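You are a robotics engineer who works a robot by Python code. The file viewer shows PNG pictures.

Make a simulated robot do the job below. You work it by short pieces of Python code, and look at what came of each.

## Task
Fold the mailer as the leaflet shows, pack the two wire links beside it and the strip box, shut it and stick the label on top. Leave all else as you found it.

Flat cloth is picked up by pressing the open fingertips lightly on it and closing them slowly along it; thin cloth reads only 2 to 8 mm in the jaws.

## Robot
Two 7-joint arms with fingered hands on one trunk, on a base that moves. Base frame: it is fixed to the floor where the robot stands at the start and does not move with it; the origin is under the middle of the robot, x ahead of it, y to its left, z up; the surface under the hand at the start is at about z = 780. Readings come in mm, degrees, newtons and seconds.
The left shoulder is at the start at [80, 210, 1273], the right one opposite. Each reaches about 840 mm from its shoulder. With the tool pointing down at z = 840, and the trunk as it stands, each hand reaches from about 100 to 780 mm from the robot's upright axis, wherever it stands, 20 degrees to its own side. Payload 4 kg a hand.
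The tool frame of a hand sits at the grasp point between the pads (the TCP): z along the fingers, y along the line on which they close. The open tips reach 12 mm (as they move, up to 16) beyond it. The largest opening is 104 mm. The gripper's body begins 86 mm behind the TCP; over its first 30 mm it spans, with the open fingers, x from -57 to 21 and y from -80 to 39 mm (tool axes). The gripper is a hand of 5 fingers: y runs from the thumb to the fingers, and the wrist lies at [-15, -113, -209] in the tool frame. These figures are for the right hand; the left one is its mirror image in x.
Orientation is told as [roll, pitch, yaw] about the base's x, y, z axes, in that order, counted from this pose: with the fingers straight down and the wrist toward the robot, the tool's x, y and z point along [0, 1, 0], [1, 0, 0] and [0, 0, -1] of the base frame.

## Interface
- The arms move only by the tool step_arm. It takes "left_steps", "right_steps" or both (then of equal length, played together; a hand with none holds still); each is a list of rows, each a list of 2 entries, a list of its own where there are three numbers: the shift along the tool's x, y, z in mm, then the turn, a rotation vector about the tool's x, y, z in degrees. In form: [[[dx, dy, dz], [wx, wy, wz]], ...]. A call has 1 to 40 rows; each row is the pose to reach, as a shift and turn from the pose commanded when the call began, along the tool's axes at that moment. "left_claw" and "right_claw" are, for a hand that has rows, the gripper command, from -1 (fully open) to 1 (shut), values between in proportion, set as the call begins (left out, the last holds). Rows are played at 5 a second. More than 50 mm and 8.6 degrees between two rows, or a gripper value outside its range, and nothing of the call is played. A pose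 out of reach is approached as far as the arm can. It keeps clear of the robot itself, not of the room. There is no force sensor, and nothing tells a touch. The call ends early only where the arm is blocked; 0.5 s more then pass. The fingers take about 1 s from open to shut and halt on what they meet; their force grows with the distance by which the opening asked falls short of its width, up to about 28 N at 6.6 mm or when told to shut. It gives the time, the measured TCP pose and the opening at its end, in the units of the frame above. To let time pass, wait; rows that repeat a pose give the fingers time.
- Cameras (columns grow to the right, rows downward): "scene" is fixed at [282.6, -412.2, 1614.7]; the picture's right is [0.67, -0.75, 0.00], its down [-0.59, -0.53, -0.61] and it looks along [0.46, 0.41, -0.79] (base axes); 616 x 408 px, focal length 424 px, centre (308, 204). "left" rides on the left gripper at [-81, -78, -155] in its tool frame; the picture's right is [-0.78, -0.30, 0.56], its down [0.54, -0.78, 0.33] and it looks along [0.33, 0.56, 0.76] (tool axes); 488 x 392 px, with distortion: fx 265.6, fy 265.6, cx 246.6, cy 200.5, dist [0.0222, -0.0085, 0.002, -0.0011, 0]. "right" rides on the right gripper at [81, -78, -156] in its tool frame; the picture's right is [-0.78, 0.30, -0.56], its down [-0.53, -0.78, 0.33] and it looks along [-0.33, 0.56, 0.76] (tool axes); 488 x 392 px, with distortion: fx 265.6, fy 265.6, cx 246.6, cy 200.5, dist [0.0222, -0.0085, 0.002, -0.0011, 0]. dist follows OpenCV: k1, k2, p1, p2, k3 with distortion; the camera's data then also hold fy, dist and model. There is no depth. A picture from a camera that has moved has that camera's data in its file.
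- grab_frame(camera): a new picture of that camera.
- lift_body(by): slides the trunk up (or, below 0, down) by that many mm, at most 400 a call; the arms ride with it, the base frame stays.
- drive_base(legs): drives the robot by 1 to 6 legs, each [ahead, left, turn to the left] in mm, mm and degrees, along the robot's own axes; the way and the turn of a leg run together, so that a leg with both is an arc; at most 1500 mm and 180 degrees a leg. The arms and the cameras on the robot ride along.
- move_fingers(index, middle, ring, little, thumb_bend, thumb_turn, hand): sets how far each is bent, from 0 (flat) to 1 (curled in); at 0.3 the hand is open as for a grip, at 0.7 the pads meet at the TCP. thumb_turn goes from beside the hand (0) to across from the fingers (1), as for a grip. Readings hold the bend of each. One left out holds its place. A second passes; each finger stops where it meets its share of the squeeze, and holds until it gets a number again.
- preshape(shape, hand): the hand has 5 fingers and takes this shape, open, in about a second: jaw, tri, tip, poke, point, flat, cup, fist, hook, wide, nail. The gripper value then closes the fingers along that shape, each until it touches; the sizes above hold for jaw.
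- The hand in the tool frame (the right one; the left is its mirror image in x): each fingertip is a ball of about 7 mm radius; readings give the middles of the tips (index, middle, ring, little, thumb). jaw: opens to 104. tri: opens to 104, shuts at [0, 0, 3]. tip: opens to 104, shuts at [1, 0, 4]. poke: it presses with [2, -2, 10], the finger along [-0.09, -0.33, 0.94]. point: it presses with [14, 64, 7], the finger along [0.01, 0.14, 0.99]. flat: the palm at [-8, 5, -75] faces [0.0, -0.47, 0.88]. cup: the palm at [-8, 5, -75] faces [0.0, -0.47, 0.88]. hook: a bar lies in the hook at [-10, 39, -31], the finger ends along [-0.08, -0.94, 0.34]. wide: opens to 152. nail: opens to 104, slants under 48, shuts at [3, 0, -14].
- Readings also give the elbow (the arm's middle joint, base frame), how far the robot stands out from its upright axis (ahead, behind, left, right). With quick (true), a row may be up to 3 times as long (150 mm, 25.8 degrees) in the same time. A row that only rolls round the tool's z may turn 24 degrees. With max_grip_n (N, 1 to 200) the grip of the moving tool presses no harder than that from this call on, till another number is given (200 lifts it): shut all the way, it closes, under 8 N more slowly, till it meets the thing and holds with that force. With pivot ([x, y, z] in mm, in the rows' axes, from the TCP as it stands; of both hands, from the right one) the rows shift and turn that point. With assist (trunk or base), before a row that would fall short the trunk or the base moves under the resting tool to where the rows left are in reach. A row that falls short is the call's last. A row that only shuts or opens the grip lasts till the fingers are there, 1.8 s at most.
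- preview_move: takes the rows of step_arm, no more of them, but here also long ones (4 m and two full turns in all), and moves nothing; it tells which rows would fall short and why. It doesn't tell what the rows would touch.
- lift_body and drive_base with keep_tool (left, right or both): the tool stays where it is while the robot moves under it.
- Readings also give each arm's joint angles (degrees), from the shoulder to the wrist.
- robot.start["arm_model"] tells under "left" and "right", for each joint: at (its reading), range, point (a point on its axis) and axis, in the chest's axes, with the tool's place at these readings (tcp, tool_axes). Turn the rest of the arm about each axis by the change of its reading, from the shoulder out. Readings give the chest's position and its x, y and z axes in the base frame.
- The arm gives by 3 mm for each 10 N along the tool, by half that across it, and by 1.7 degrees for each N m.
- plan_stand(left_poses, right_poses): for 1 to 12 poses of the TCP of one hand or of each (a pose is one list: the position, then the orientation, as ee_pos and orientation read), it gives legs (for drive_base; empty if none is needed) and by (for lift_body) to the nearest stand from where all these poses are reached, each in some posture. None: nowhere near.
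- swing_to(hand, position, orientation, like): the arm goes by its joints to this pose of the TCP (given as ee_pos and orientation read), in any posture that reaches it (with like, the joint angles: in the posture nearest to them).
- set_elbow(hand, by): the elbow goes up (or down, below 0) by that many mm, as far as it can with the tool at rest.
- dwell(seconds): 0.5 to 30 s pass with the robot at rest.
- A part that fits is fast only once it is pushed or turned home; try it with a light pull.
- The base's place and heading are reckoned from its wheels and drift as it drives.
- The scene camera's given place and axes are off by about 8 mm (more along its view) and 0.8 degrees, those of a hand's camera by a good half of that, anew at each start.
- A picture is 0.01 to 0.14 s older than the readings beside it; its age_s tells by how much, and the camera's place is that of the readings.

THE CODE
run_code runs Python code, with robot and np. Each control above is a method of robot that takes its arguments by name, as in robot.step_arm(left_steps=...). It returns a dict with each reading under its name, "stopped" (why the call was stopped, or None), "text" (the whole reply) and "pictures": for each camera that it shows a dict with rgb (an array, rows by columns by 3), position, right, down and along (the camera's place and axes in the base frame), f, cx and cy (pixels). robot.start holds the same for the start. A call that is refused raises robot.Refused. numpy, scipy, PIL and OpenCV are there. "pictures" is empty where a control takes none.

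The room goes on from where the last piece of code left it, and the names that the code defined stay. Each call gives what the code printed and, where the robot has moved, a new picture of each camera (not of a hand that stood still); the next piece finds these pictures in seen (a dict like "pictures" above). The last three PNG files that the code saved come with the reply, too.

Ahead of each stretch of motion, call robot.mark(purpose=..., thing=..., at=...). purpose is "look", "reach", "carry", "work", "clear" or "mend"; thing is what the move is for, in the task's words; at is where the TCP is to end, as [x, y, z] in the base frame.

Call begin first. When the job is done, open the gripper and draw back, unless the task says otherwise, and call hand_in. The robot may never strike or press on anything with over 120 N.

Request:
begin()

```text
The code runs in /workdir/runs/start0.
clock: 0.0
left_ee_pos: [509.3, 81.7, 988.4]
left_orientation: [0.0, 0.1, 0.1]
left_finger_gap: 103.6
left_shape: jaw
left_bend: [0.3, 0.3, 0.3, 0.3, 0.3, 0.97]
left_fingertips: [[-6.1, 57.5, 2.4], [11.7, 59.2, 3.6], [27.7, 60.2, 0.2], [43.1, 56.8, -19.0], [0.1, -59.6, 2.5]]
left_joint angles: [-14.4, 25.9, -6.7, 103.1, -9.8, -93.8, 17.6]
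left_elbow: [189.8, 186.0, 993.7]
right_ee_pos: [439.3, -379.9, 945.3]
right_orientation: [0.0, 0.1, 0.0]
right_finger_gap: 103.4
right_shape: jaw
right_bend: [0.3, 0.3, 0.3, 0.3, 0.3, 0.97]
right_fingertips: [[5.8, 57.8, 2.9], [-11.0, 58.7, 3.7], [-28.2, 59.3, 0.9], [-43.7, 56.8, -19.4], [-0.7, -58.9, 2.0]]
right_joint angles: [37.5, 15.7, -0.4, 106.5, 21.4, -91.0, -30.7]
right_elbow: [128.0, -247.1, 978.2]
trunk travel left (down, up): [-648.0, 192.0]
robot x, y, heading: [-1.8, 0.1, -0.2]
stands out: [586.0, 270.0, 288.0, 443.0]
chest position: [2.4, -0.4, 1273.2]
chest axes: [[1.0, 0.0, -0.0021], [0.0, 1.0, 0.0007], [0.0021, -0.0007, 1.0]]
at 0 s; pictures: scene, right, left
```

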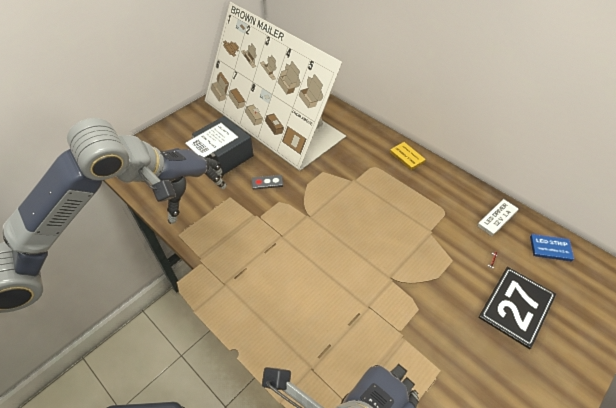

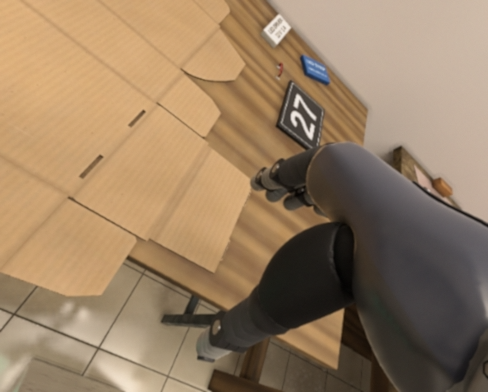

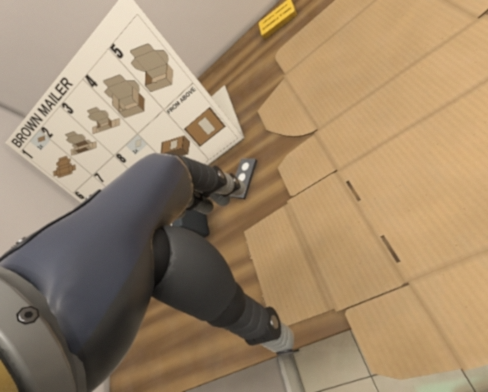

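```python
import numpy as np, cv2
from PIL import Image
print(robot.start.keys())
P=robot.start['pictures']
for k,v in P.items():
    print(k,{a:(b if a!='rgb' else b.shape) for a,b in v.items()})
def save(img,name,box=None,s=3):
    im=Image.fromarray(img)
    if box: im=im.crop(box)
    im=im.resize((int(im.width*s),int(im.height*s)),Image.LANCZOS)
    im.save(name)
save(P['scene']['rgb'],'a.png',(190,0,370,180),6)
save(P['left']['rgb'],'b.png',(0,0,260,220),5)
save(P['scene']['rgb'],'c.png',None,2.5)
print(robot.start['arm_model'])
print(robot.start['text'] if 'text' in robot.start else '')
```

```text
dict_keys(['stopped', 'text', 'clock', 'left_ee_pos', 'left_orientation', 'left_finger_gap', 'left_shape', 'left_bend', 'left_fingertips', 'left_joint angles', 'left_elbow', 'right_ee_pos', 'right_orientation', 'right_finger_gap', 'right_shape', 'right_bend', 'right_fingertips', 'right_joint angles', 'right_elbow', 'trunk travel left (down, up)', 'robot x, y, heading', 'stands out', 'chest position', 'chest axes', 'pictures', 'arm_model'])
scene {'position': array([ 282.6, -412.2, 1614.7]), 'right': array([ 0.6669, -0.7451,  0.    ]), 'down': array([-0.5889, -0.5271, -0.6127]), 'along': array([ 0.4565,  0.4086, -0.7903]), 'f': 424.5, 'cx': 308.0, 'cy': 204.0, 'age_s': 0.109, 'rgb': (408, 616, 3)}
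right {'position': array([ 361.9, -298.9, 1102.6]), 'right': array([ 0.2957, -0.7772,  0.5555]), 'down': array([-0.7781, -0.5332, -0.332 ]), 'along': array([ 0.5543, -0.3341, -0.7623]), 'f': 265.6, 'cx': 246.6, 'cy': 200.5, 'fy': 265.6, 'dist': array([ 0.0222, -0.0085,  0.002 , -0.0011,  0.    ]), 'model': 'radial', 'age_s': 0.091, 'rgb': (392, 488, 3)}
left {'position': array([ 432.7,    0. , 1145.5]), 'right': array([-0.2974, -0.7757, -0.5566]), 'down': array([-0.7763,  0.5359, -0.3321]), 'along': array([ 0.5559,  0.3333, -0.7616]), 'f': 265.6, 'cx': 246.6, 'cy': 200.5, 'fy': 265.6, 'dist': array([ 0.0222, -0.0085,  0.002 , -0.0011,  0.    ]), 'model': 'radial', 'age_s': 0.096, 'rgb': (392, 488, 3)}
{'left': {'at': [-14.38, 25.87, -6.65, 103.1, -9.76, -93.79, 17.55], 'range': [[-107.0, 107.0], [-66.0, 124.0], [-147.0, 147.0], [2.0, 147.0], [-164.0, 164.0], [-115.0, 115.0], [-172.0, 172.0]], 'point': [[77.1, 210.9, 70.1], [77.3, 210.9, 0.1], [115.5, 201.1, -80.8], [187.9, 184.9, -278.2], [244.8, 159.6, -202.4], [391.3, 98.3, -74.4], [433.6, 98.3, -130.2]], 'axis': [[-0.0021, 0.0007, 1.0], [-0.2484, -0.9687, 0.0001], [-0.4245, 0.109, 0.8988], [-0.3476, -0.9363, -0.0507], [-0.7181, 0.3006, -0.6277], [-0.2404, -0.9535, -0.1816], [-0.6043, 0.0006, 0.7968]], 'slides': [False, False, False, False, False, False, False], 'tcp': [505.4, 83.2, -283.3], 'tool_axes': [[0.0001, 1.0, -0.0006], [1.0, -0.0001, 0.0031], [0.0031, -0.0006, -1.0]]}, 'right': {'at': [37.55, 15.69, -0.41, 106.5, 21.43, -91.04, -30.68], 'range': [[-107.0, 107.0], [-66.0, 124.0], [-147.0, 147.0], [2.0, 147.0], [-164.0, 164.0], [-115.0, 115.0], [-172.0, 172.0]], 'point': [[77.1, -209.1, 70.4], [77.3, -209.1, 0.4], [96.8, -224.0, -86.2], [126.9, -247.1, -293.7], [183.1, -289.6, -225.5], [320.6, -393.6, -116.4],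 [362.9, -393.7, -172.2]], 'axis': [[0.0021, -0.0007, -1.0], [-0.6094, -0.7929, -0.0008], [0.2165, -0.1655, -0.9621], [-0.604, -0.797, 0.0012], [0.6739, -0.5099, 0.5346], [-0.4067, -0.8602, -0.3077], [0.6044, -0.0008, -0.7967]], 'slides': [False, False, False, False, False, False, False], 'tcp': [434.7, -378.8, -325.3], 'tool_axes': [[0.0002, 1.0, -0.0008], [1.0, -0.0002, 0.0032], [0.0032, -0.0008, -1.0]]}}
clock: 0.0
left_ee_pos: [509.3, 81.7, 988.4]
left_orientation: [0.0, 0.1, 0.1]
left_finger_gap: 103.6
left_shape: jaw
left_bend: [0.3, 0.3, 0.3, 0.3, 0.3, 0.97]
left_fingertips: [[-6.1, 57.5, 2.4], [11.7, 59.2, 3.6], [27.7, 60.2, 0.2], [43.1, 56.8, -19.0], [0.1, -59.6, 2.5]]
left_joint angles: [-14.4, 25.9, -6.7, 103.1, -9.8, -93.8, 17.6]
left_elbow: [189.8, 186.0, 993.7]
right_ee_pos: [439.3, -379.9, 945.3]
right_orientation: [0.0, 0.1, 0.0]
right_finger_gap: 103.4
right_shape: jaw
right_bend: [0.3, 0.3, 0.3, 0.3, 0.3, 0.97]
right_fingertips: [[5.8, 57.8, 2.9], [-11.0, 58.7, 3.7], [-28.2, 59.3, 0.9], [-43.7, 56.8, -19.4], [-0.7, -58.9, 2.0]]
right_joint angles: [37.5, 15.7, -0.4, 106.5, 21.4, -91.0, -30.7]
right_elbow: [128.0, -247.1, 978.2]
trunk travel left (down, up): [-648.0, 192.0]
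robot x, y, heading: [-1.8, 0.1, -0.2]
stands out: [586.0, 270.0, 288.0, 443.0]
chest position: [2.4, -0.4, 1273.2]
chest axes: [[1.0, 0.0, -0.0021], [0.0, 1.0, 0.0007], [0.0021, -0.0007, 1.0]]
at 0 s; pictures: a.png, b.png, c.png
```

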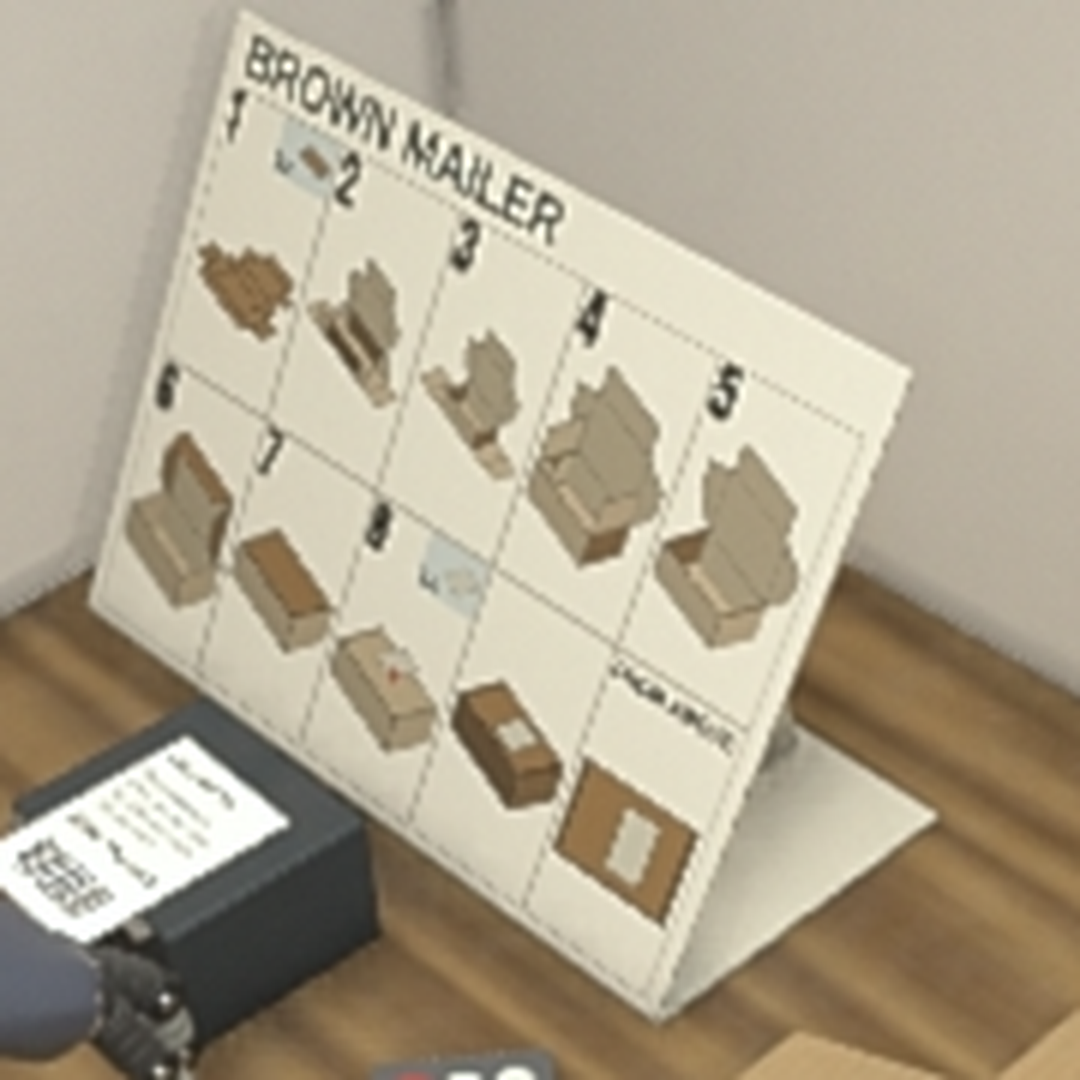

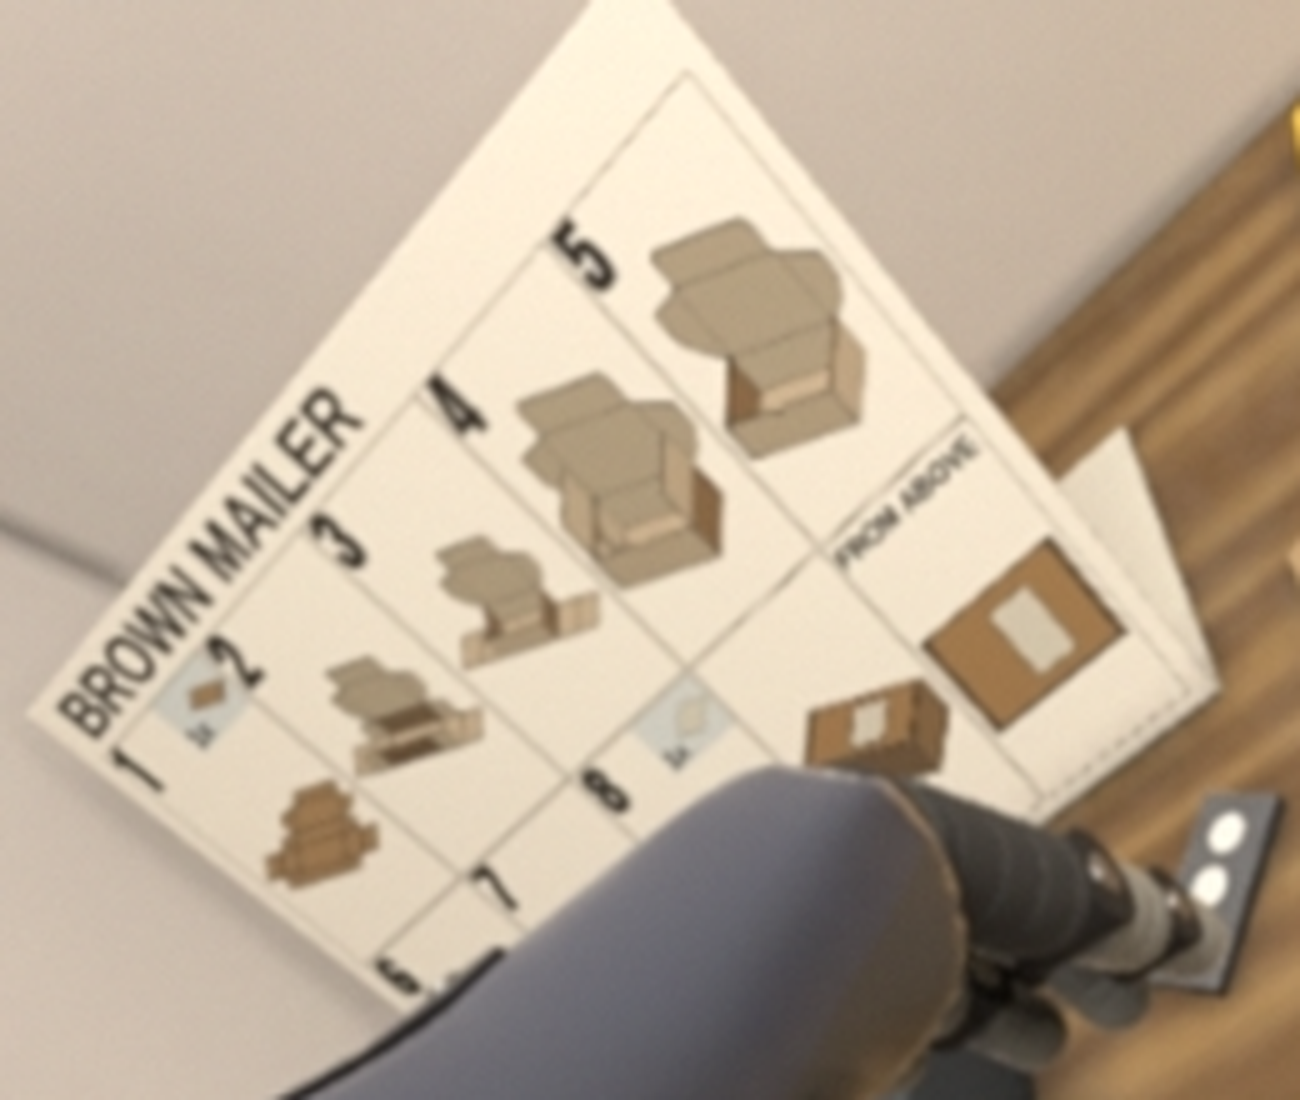

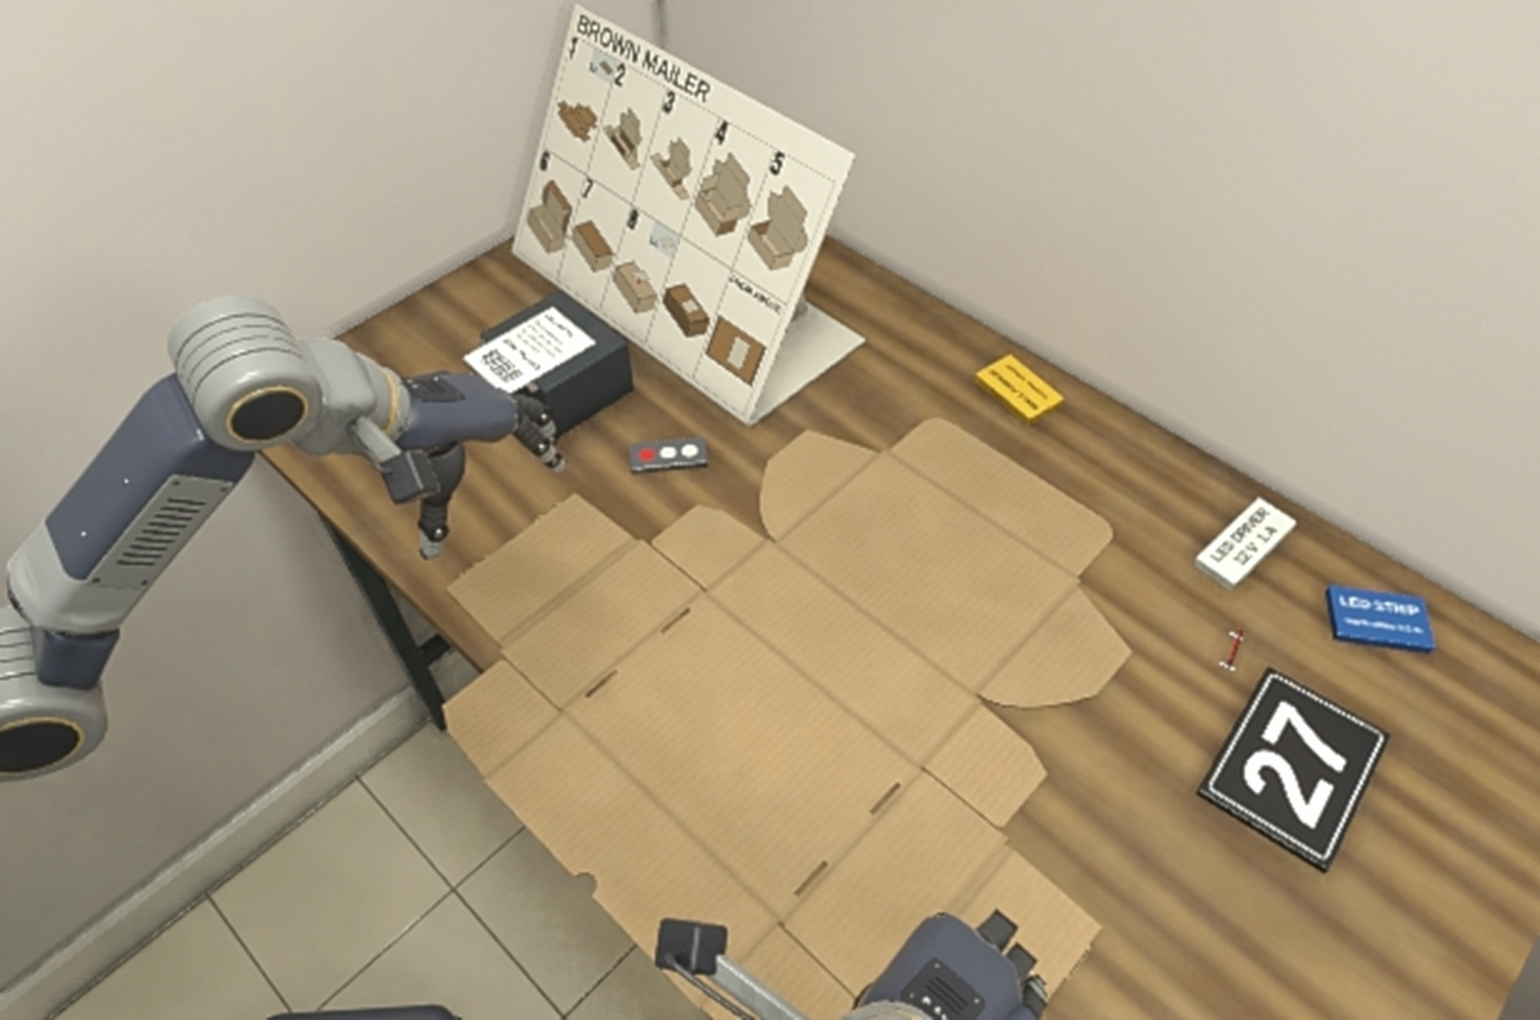

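```python
from PIL import ImageDraw
from scipy.spatial.transform import Rotation as Rot
def proj(c,pts):
    pts=np.asarray(pts,float); sh=pts.shape[:-1]
    d=pts.reshape(-1,3)-c['position']
    X=d@c['right'];Y=d@c['down'];Z=d@c['along']
    x=X/Z;y=Y/Z
    if 'dist' in c and c['dist'] is not None:
        k1,k2,p1,p2,k3=c['dist']; r2=x*x+y*y
        r2c=np.minimum(r2,3.0)
        rad=1+k1*r2c+k2*r2c**2+k3*r2c**3
        x,y=x*rad+2*p1*x*y+p2*(r2+2*x*x), y*rad+p1*(r2+2*y*y)+2*p2*x*y
    u=c['cx']+c['f']*x; v=c['cy']+c.get('fy',c['f'])*y
    u[Z<=0]=-1e4
    return np.stack([u,v],-1).reshape(sh+(2,))
def ray(c,uv):
    x=(uv[0]-c['cx'])/c['f']; y=(uv[1]-c['cy'])/c.get('fy',c['f'])
    if 'dist' in c and c['dist'] is not None:
        K=np.array([[c['f'],0,c['cx']],[0,c['fy'],c['cy']],[0,0,1.]])
        x,y=cv2.undistortPoints(np.array([[uv]],float),K,np.array(c['dist']))[0,0]
    d=c['right']*x+c['down']*y+c['along']
    return d/np.linalg.norm(d)
def onz(c,uv,z):
    d=ray(c,uv); return c['position']+d*(z-c['position'][2])/d[2]
def tri(obs):
    A=np.zeros((3,3));b=np.zeros(3)
    for c,uv in obs:
        d=ray(c,uv);M=np.eye(3)-np.outer(d,d);A+=M;b+=M@c['position']
    p=np.linalg.solve(A,b)
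    return p,[np.round(proj(c,p)-np.array(uv),1) for c,uv in obs]
def ortho(c,z,x0,x1,y0,y1,s,name=None,grid=50):
    # up = +x, left = +y
    H=int((x1-x0)*s);W=int((y1-y0)*s)
    xs=x1-(np.arange(H)+.5)/s; ys=y1-(np.arange(W)+.5)/s
    X,Y=np.meshgrid(xs,ys,indexing='ij')
    uv=proj(c,np.stack([X,Y,np.full_like(X,z)],-1)).astype(np.float32)
    im=cv2.remap(c['rgb'],uv[...,0],uv[...,1],cv2.INTER_CUBIC)
    im=Image.fromarray(im);d=ImageDraw.Draw(im,'RGBA')
    if grid:
        for x in range(int(np.ceil(x0/grid)*grid),int(x1),grid):
            d.line([(0,(x1-x)*s),(W,(x1-x)*s)],fill=(0,255,255,70));d.text((2,(x1-x)*s),str(x),fill=(255,0,0,255))
        for y in range(int(np.ceil(y0/grid)*grid),int(y1),grid):
            d.line([((y1-y)*s,0),((y1-y)*s,H)],fill=(0,255,255,70));d.text(((y1-y)*s+2,2),str(y),fill=(255,0,0,255))
    if name: im.save(name)
    return im
ortho(P['scene'],780,250,1100,-750,600,1.2,'a.png')
ortho(P['right'],780,250,1100,-750,600,1.2,'b.png')
ortho(P['left'],780,250,1100,-750,600,1.2,'c.png')
```

```text
at 0 s; pictures: a.png, b.png, c.png
```

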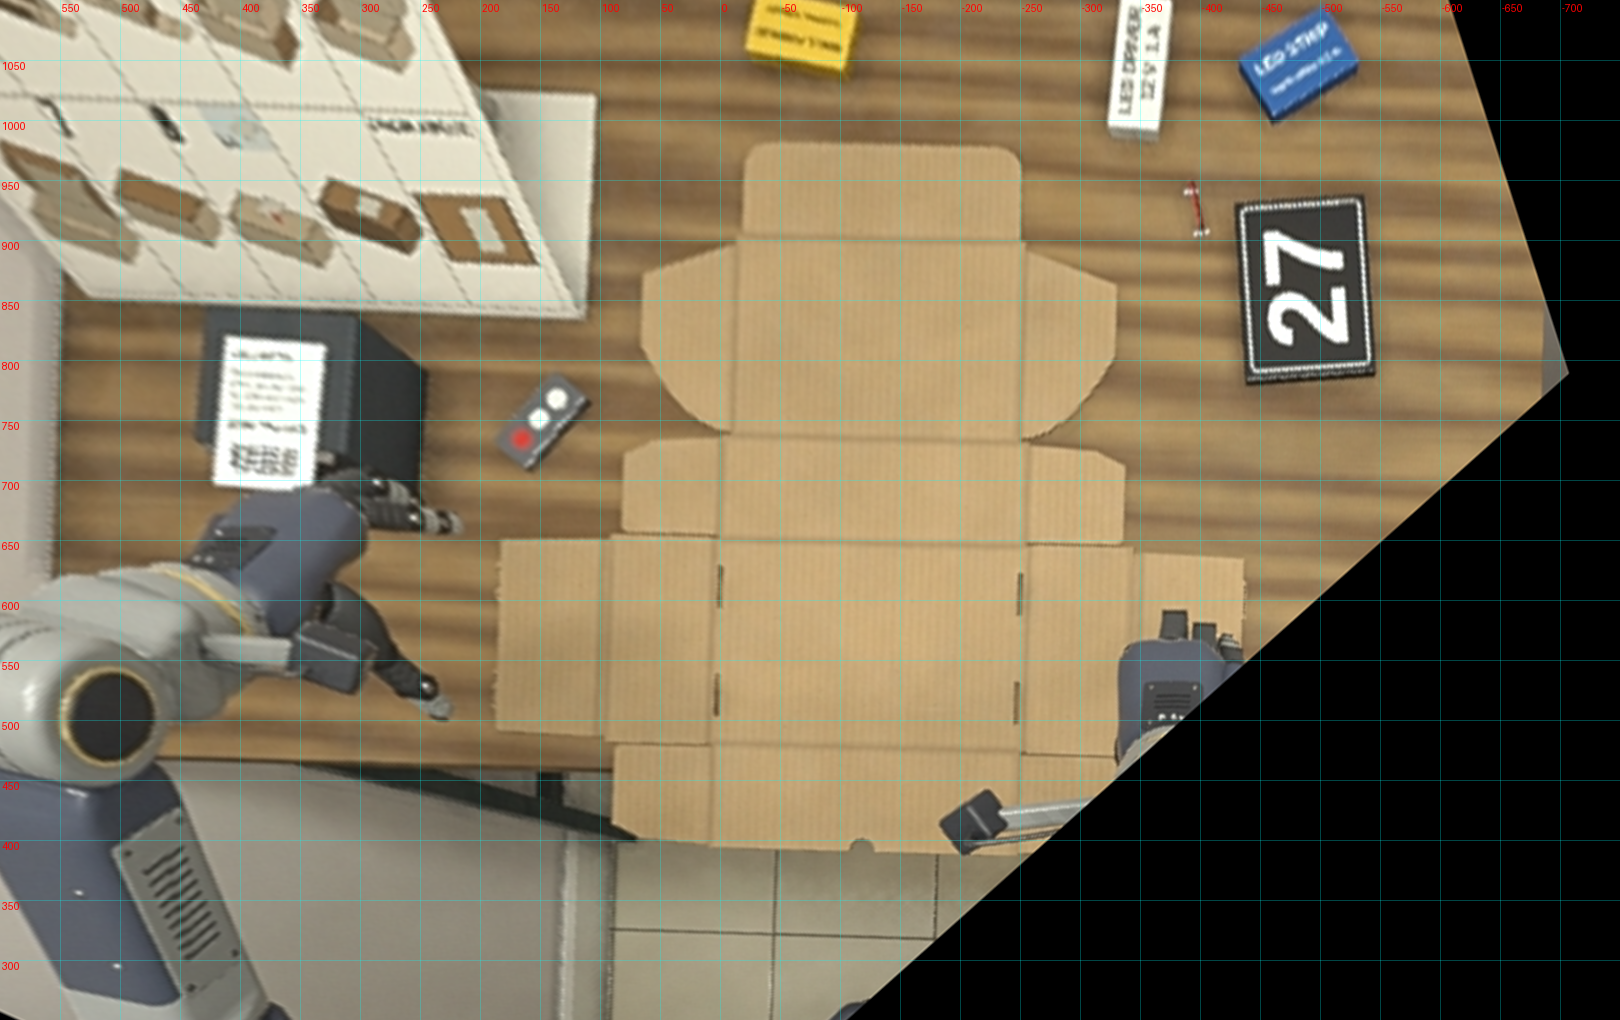

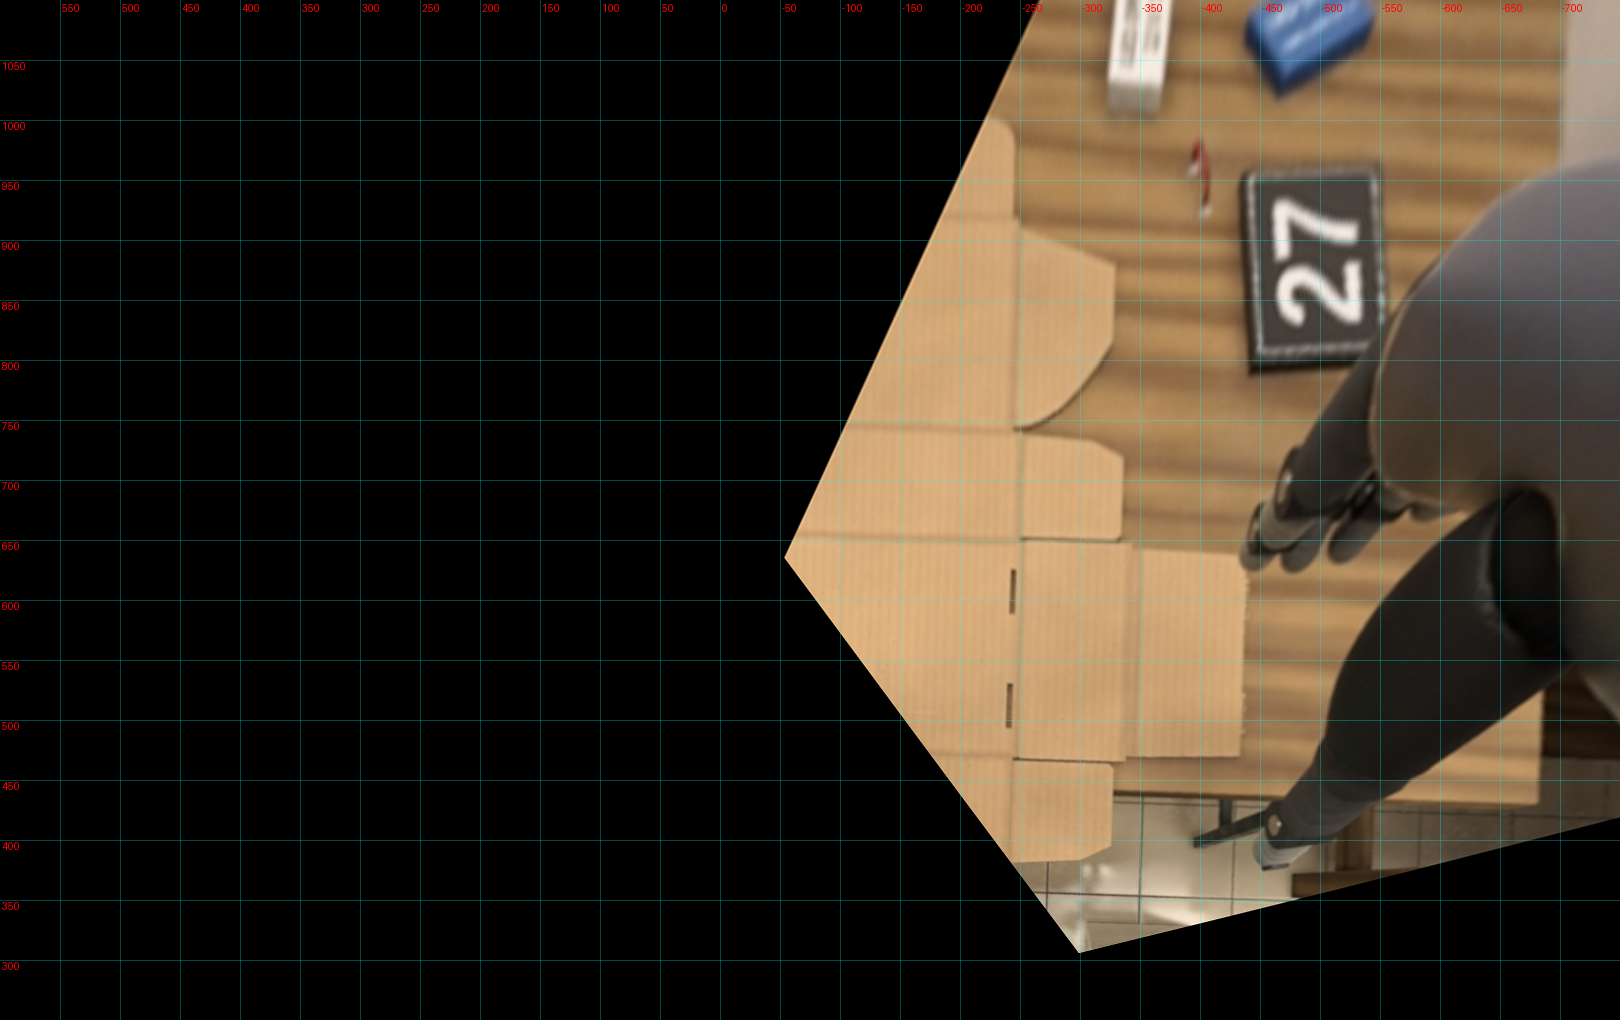

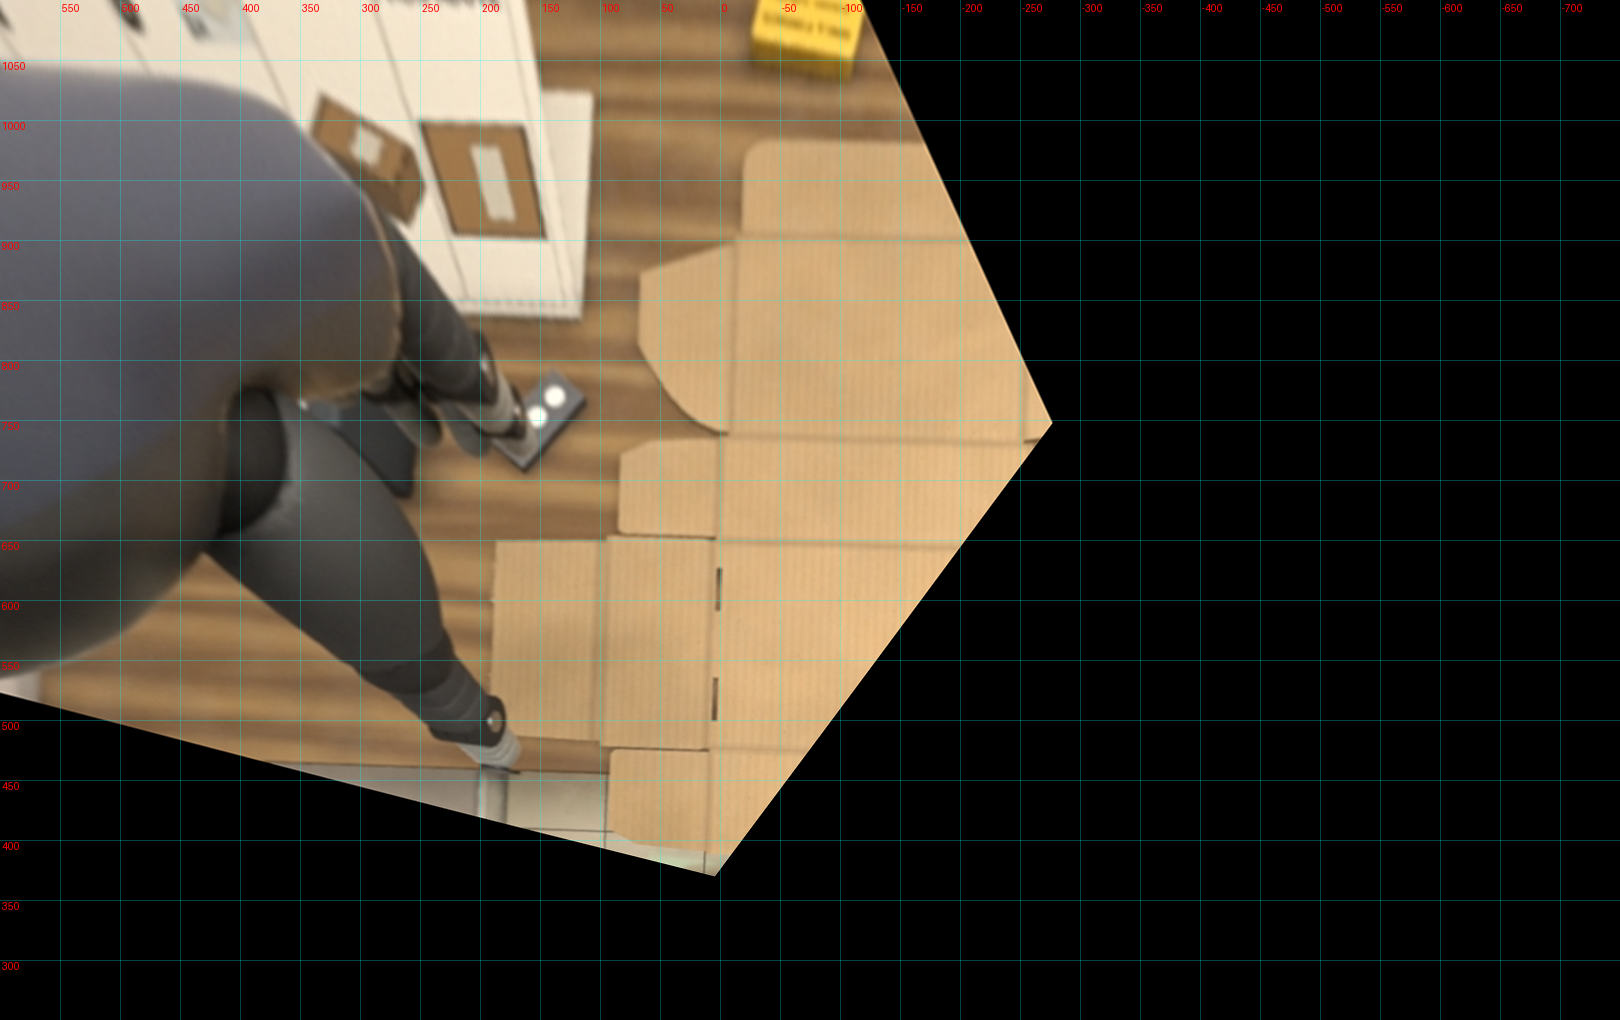

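```python
save(P['scene']['rgb'],'a.png',(460,190,590,300),9)
save(P['right']['rgb'],'b.png',(240,0,360,110),9)
save(P['scene']['rgb'],'c.png',(170,110,300,200),9)
```

```text
at 0 s; pictures: a.png, b.png, c.png
```

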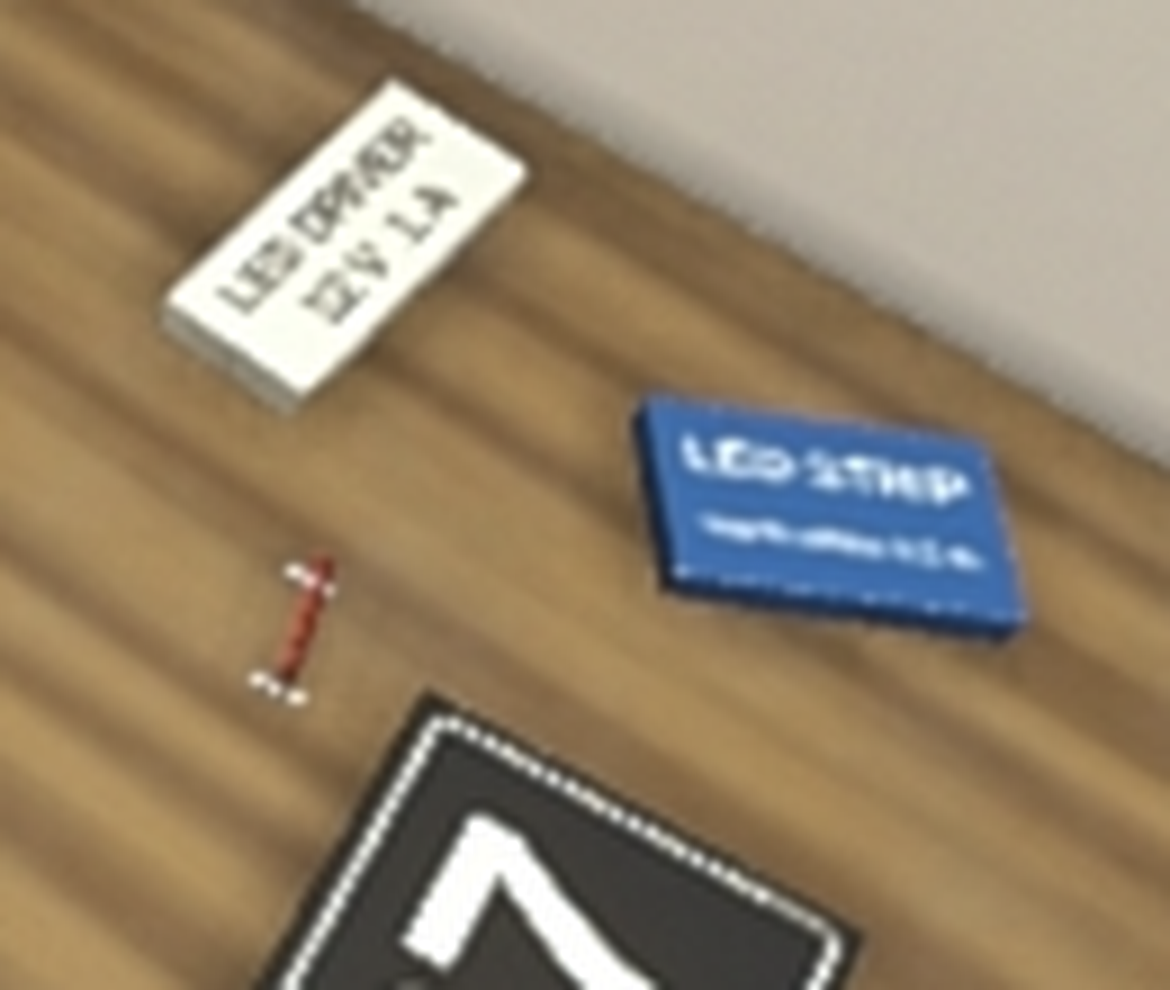

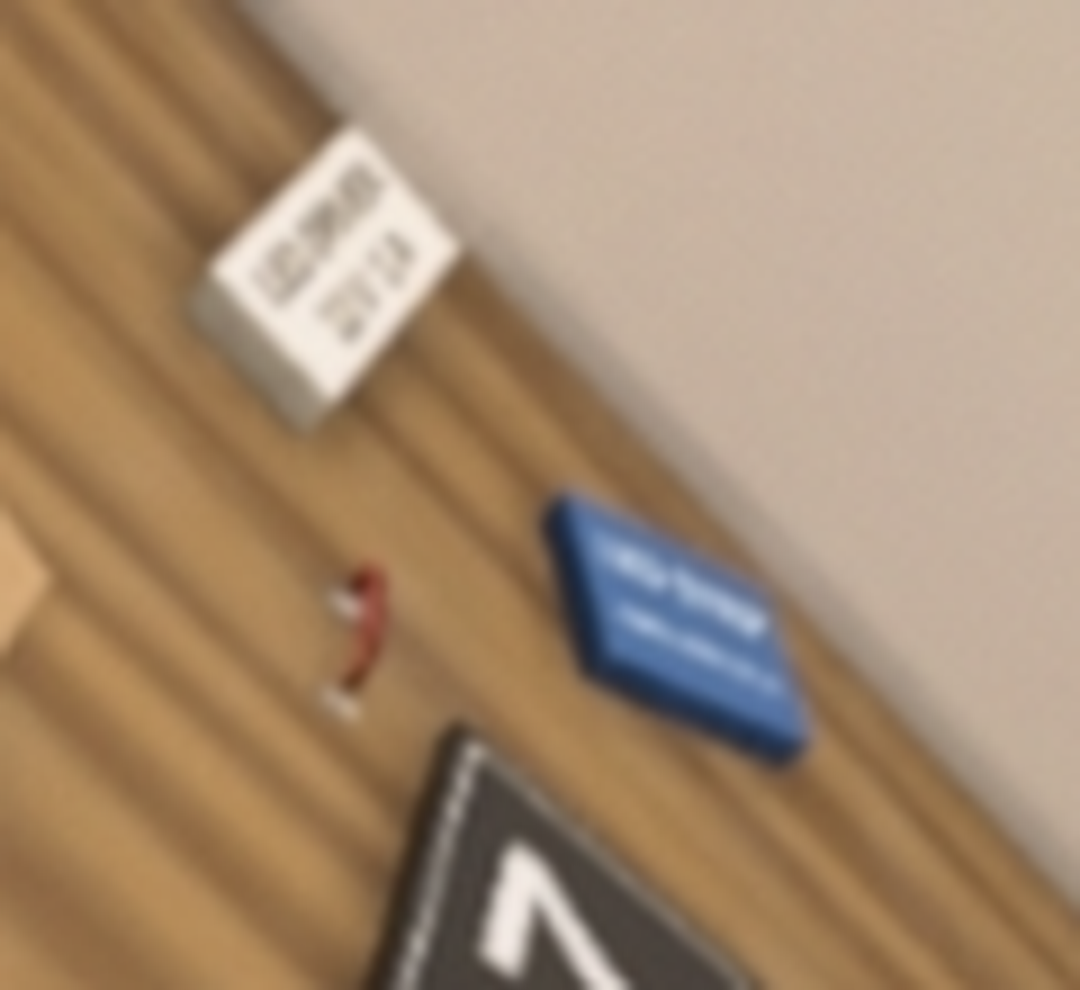

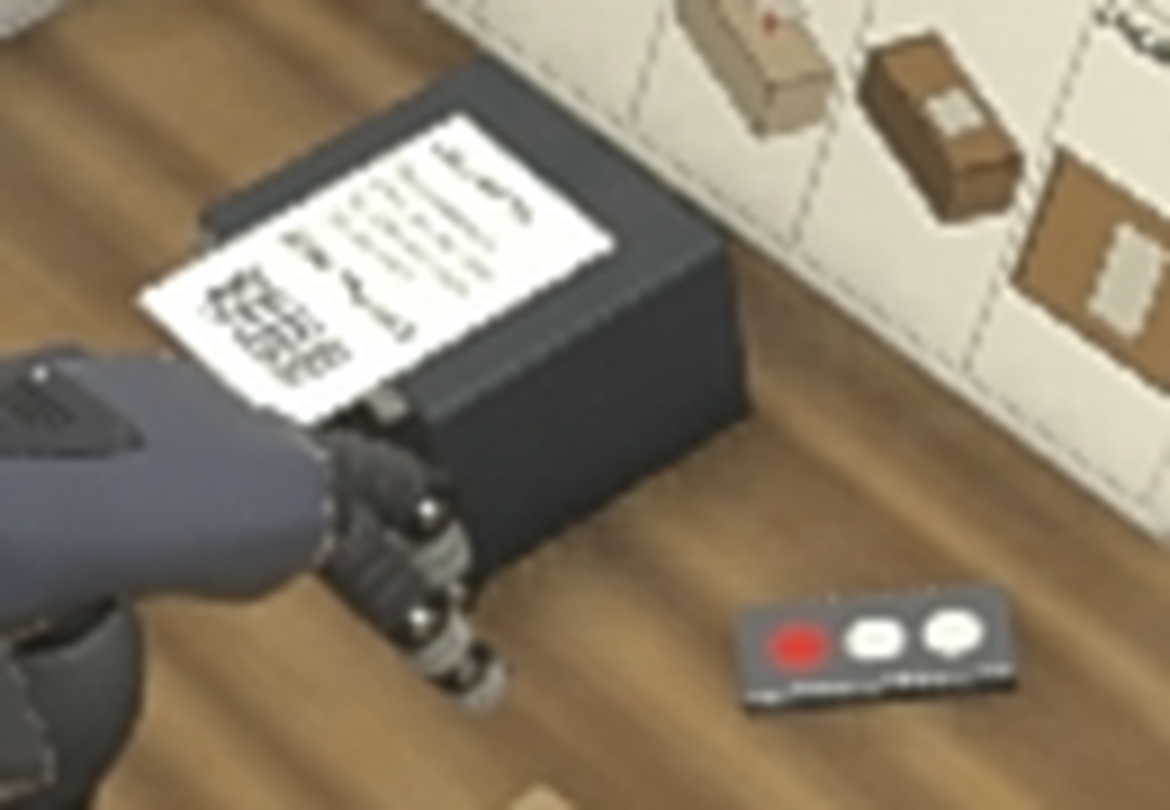

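```python
save(P['right']['rgb'],'a.png',None,3)
save(P['left']['rgb'],'b.png',None,3)
ortho(P['scene'],780,400,1250,-750,600,1.2,'c.png',grid=0)
```

```text
at 0 s; pictures: a.png, b.png, c.png
```

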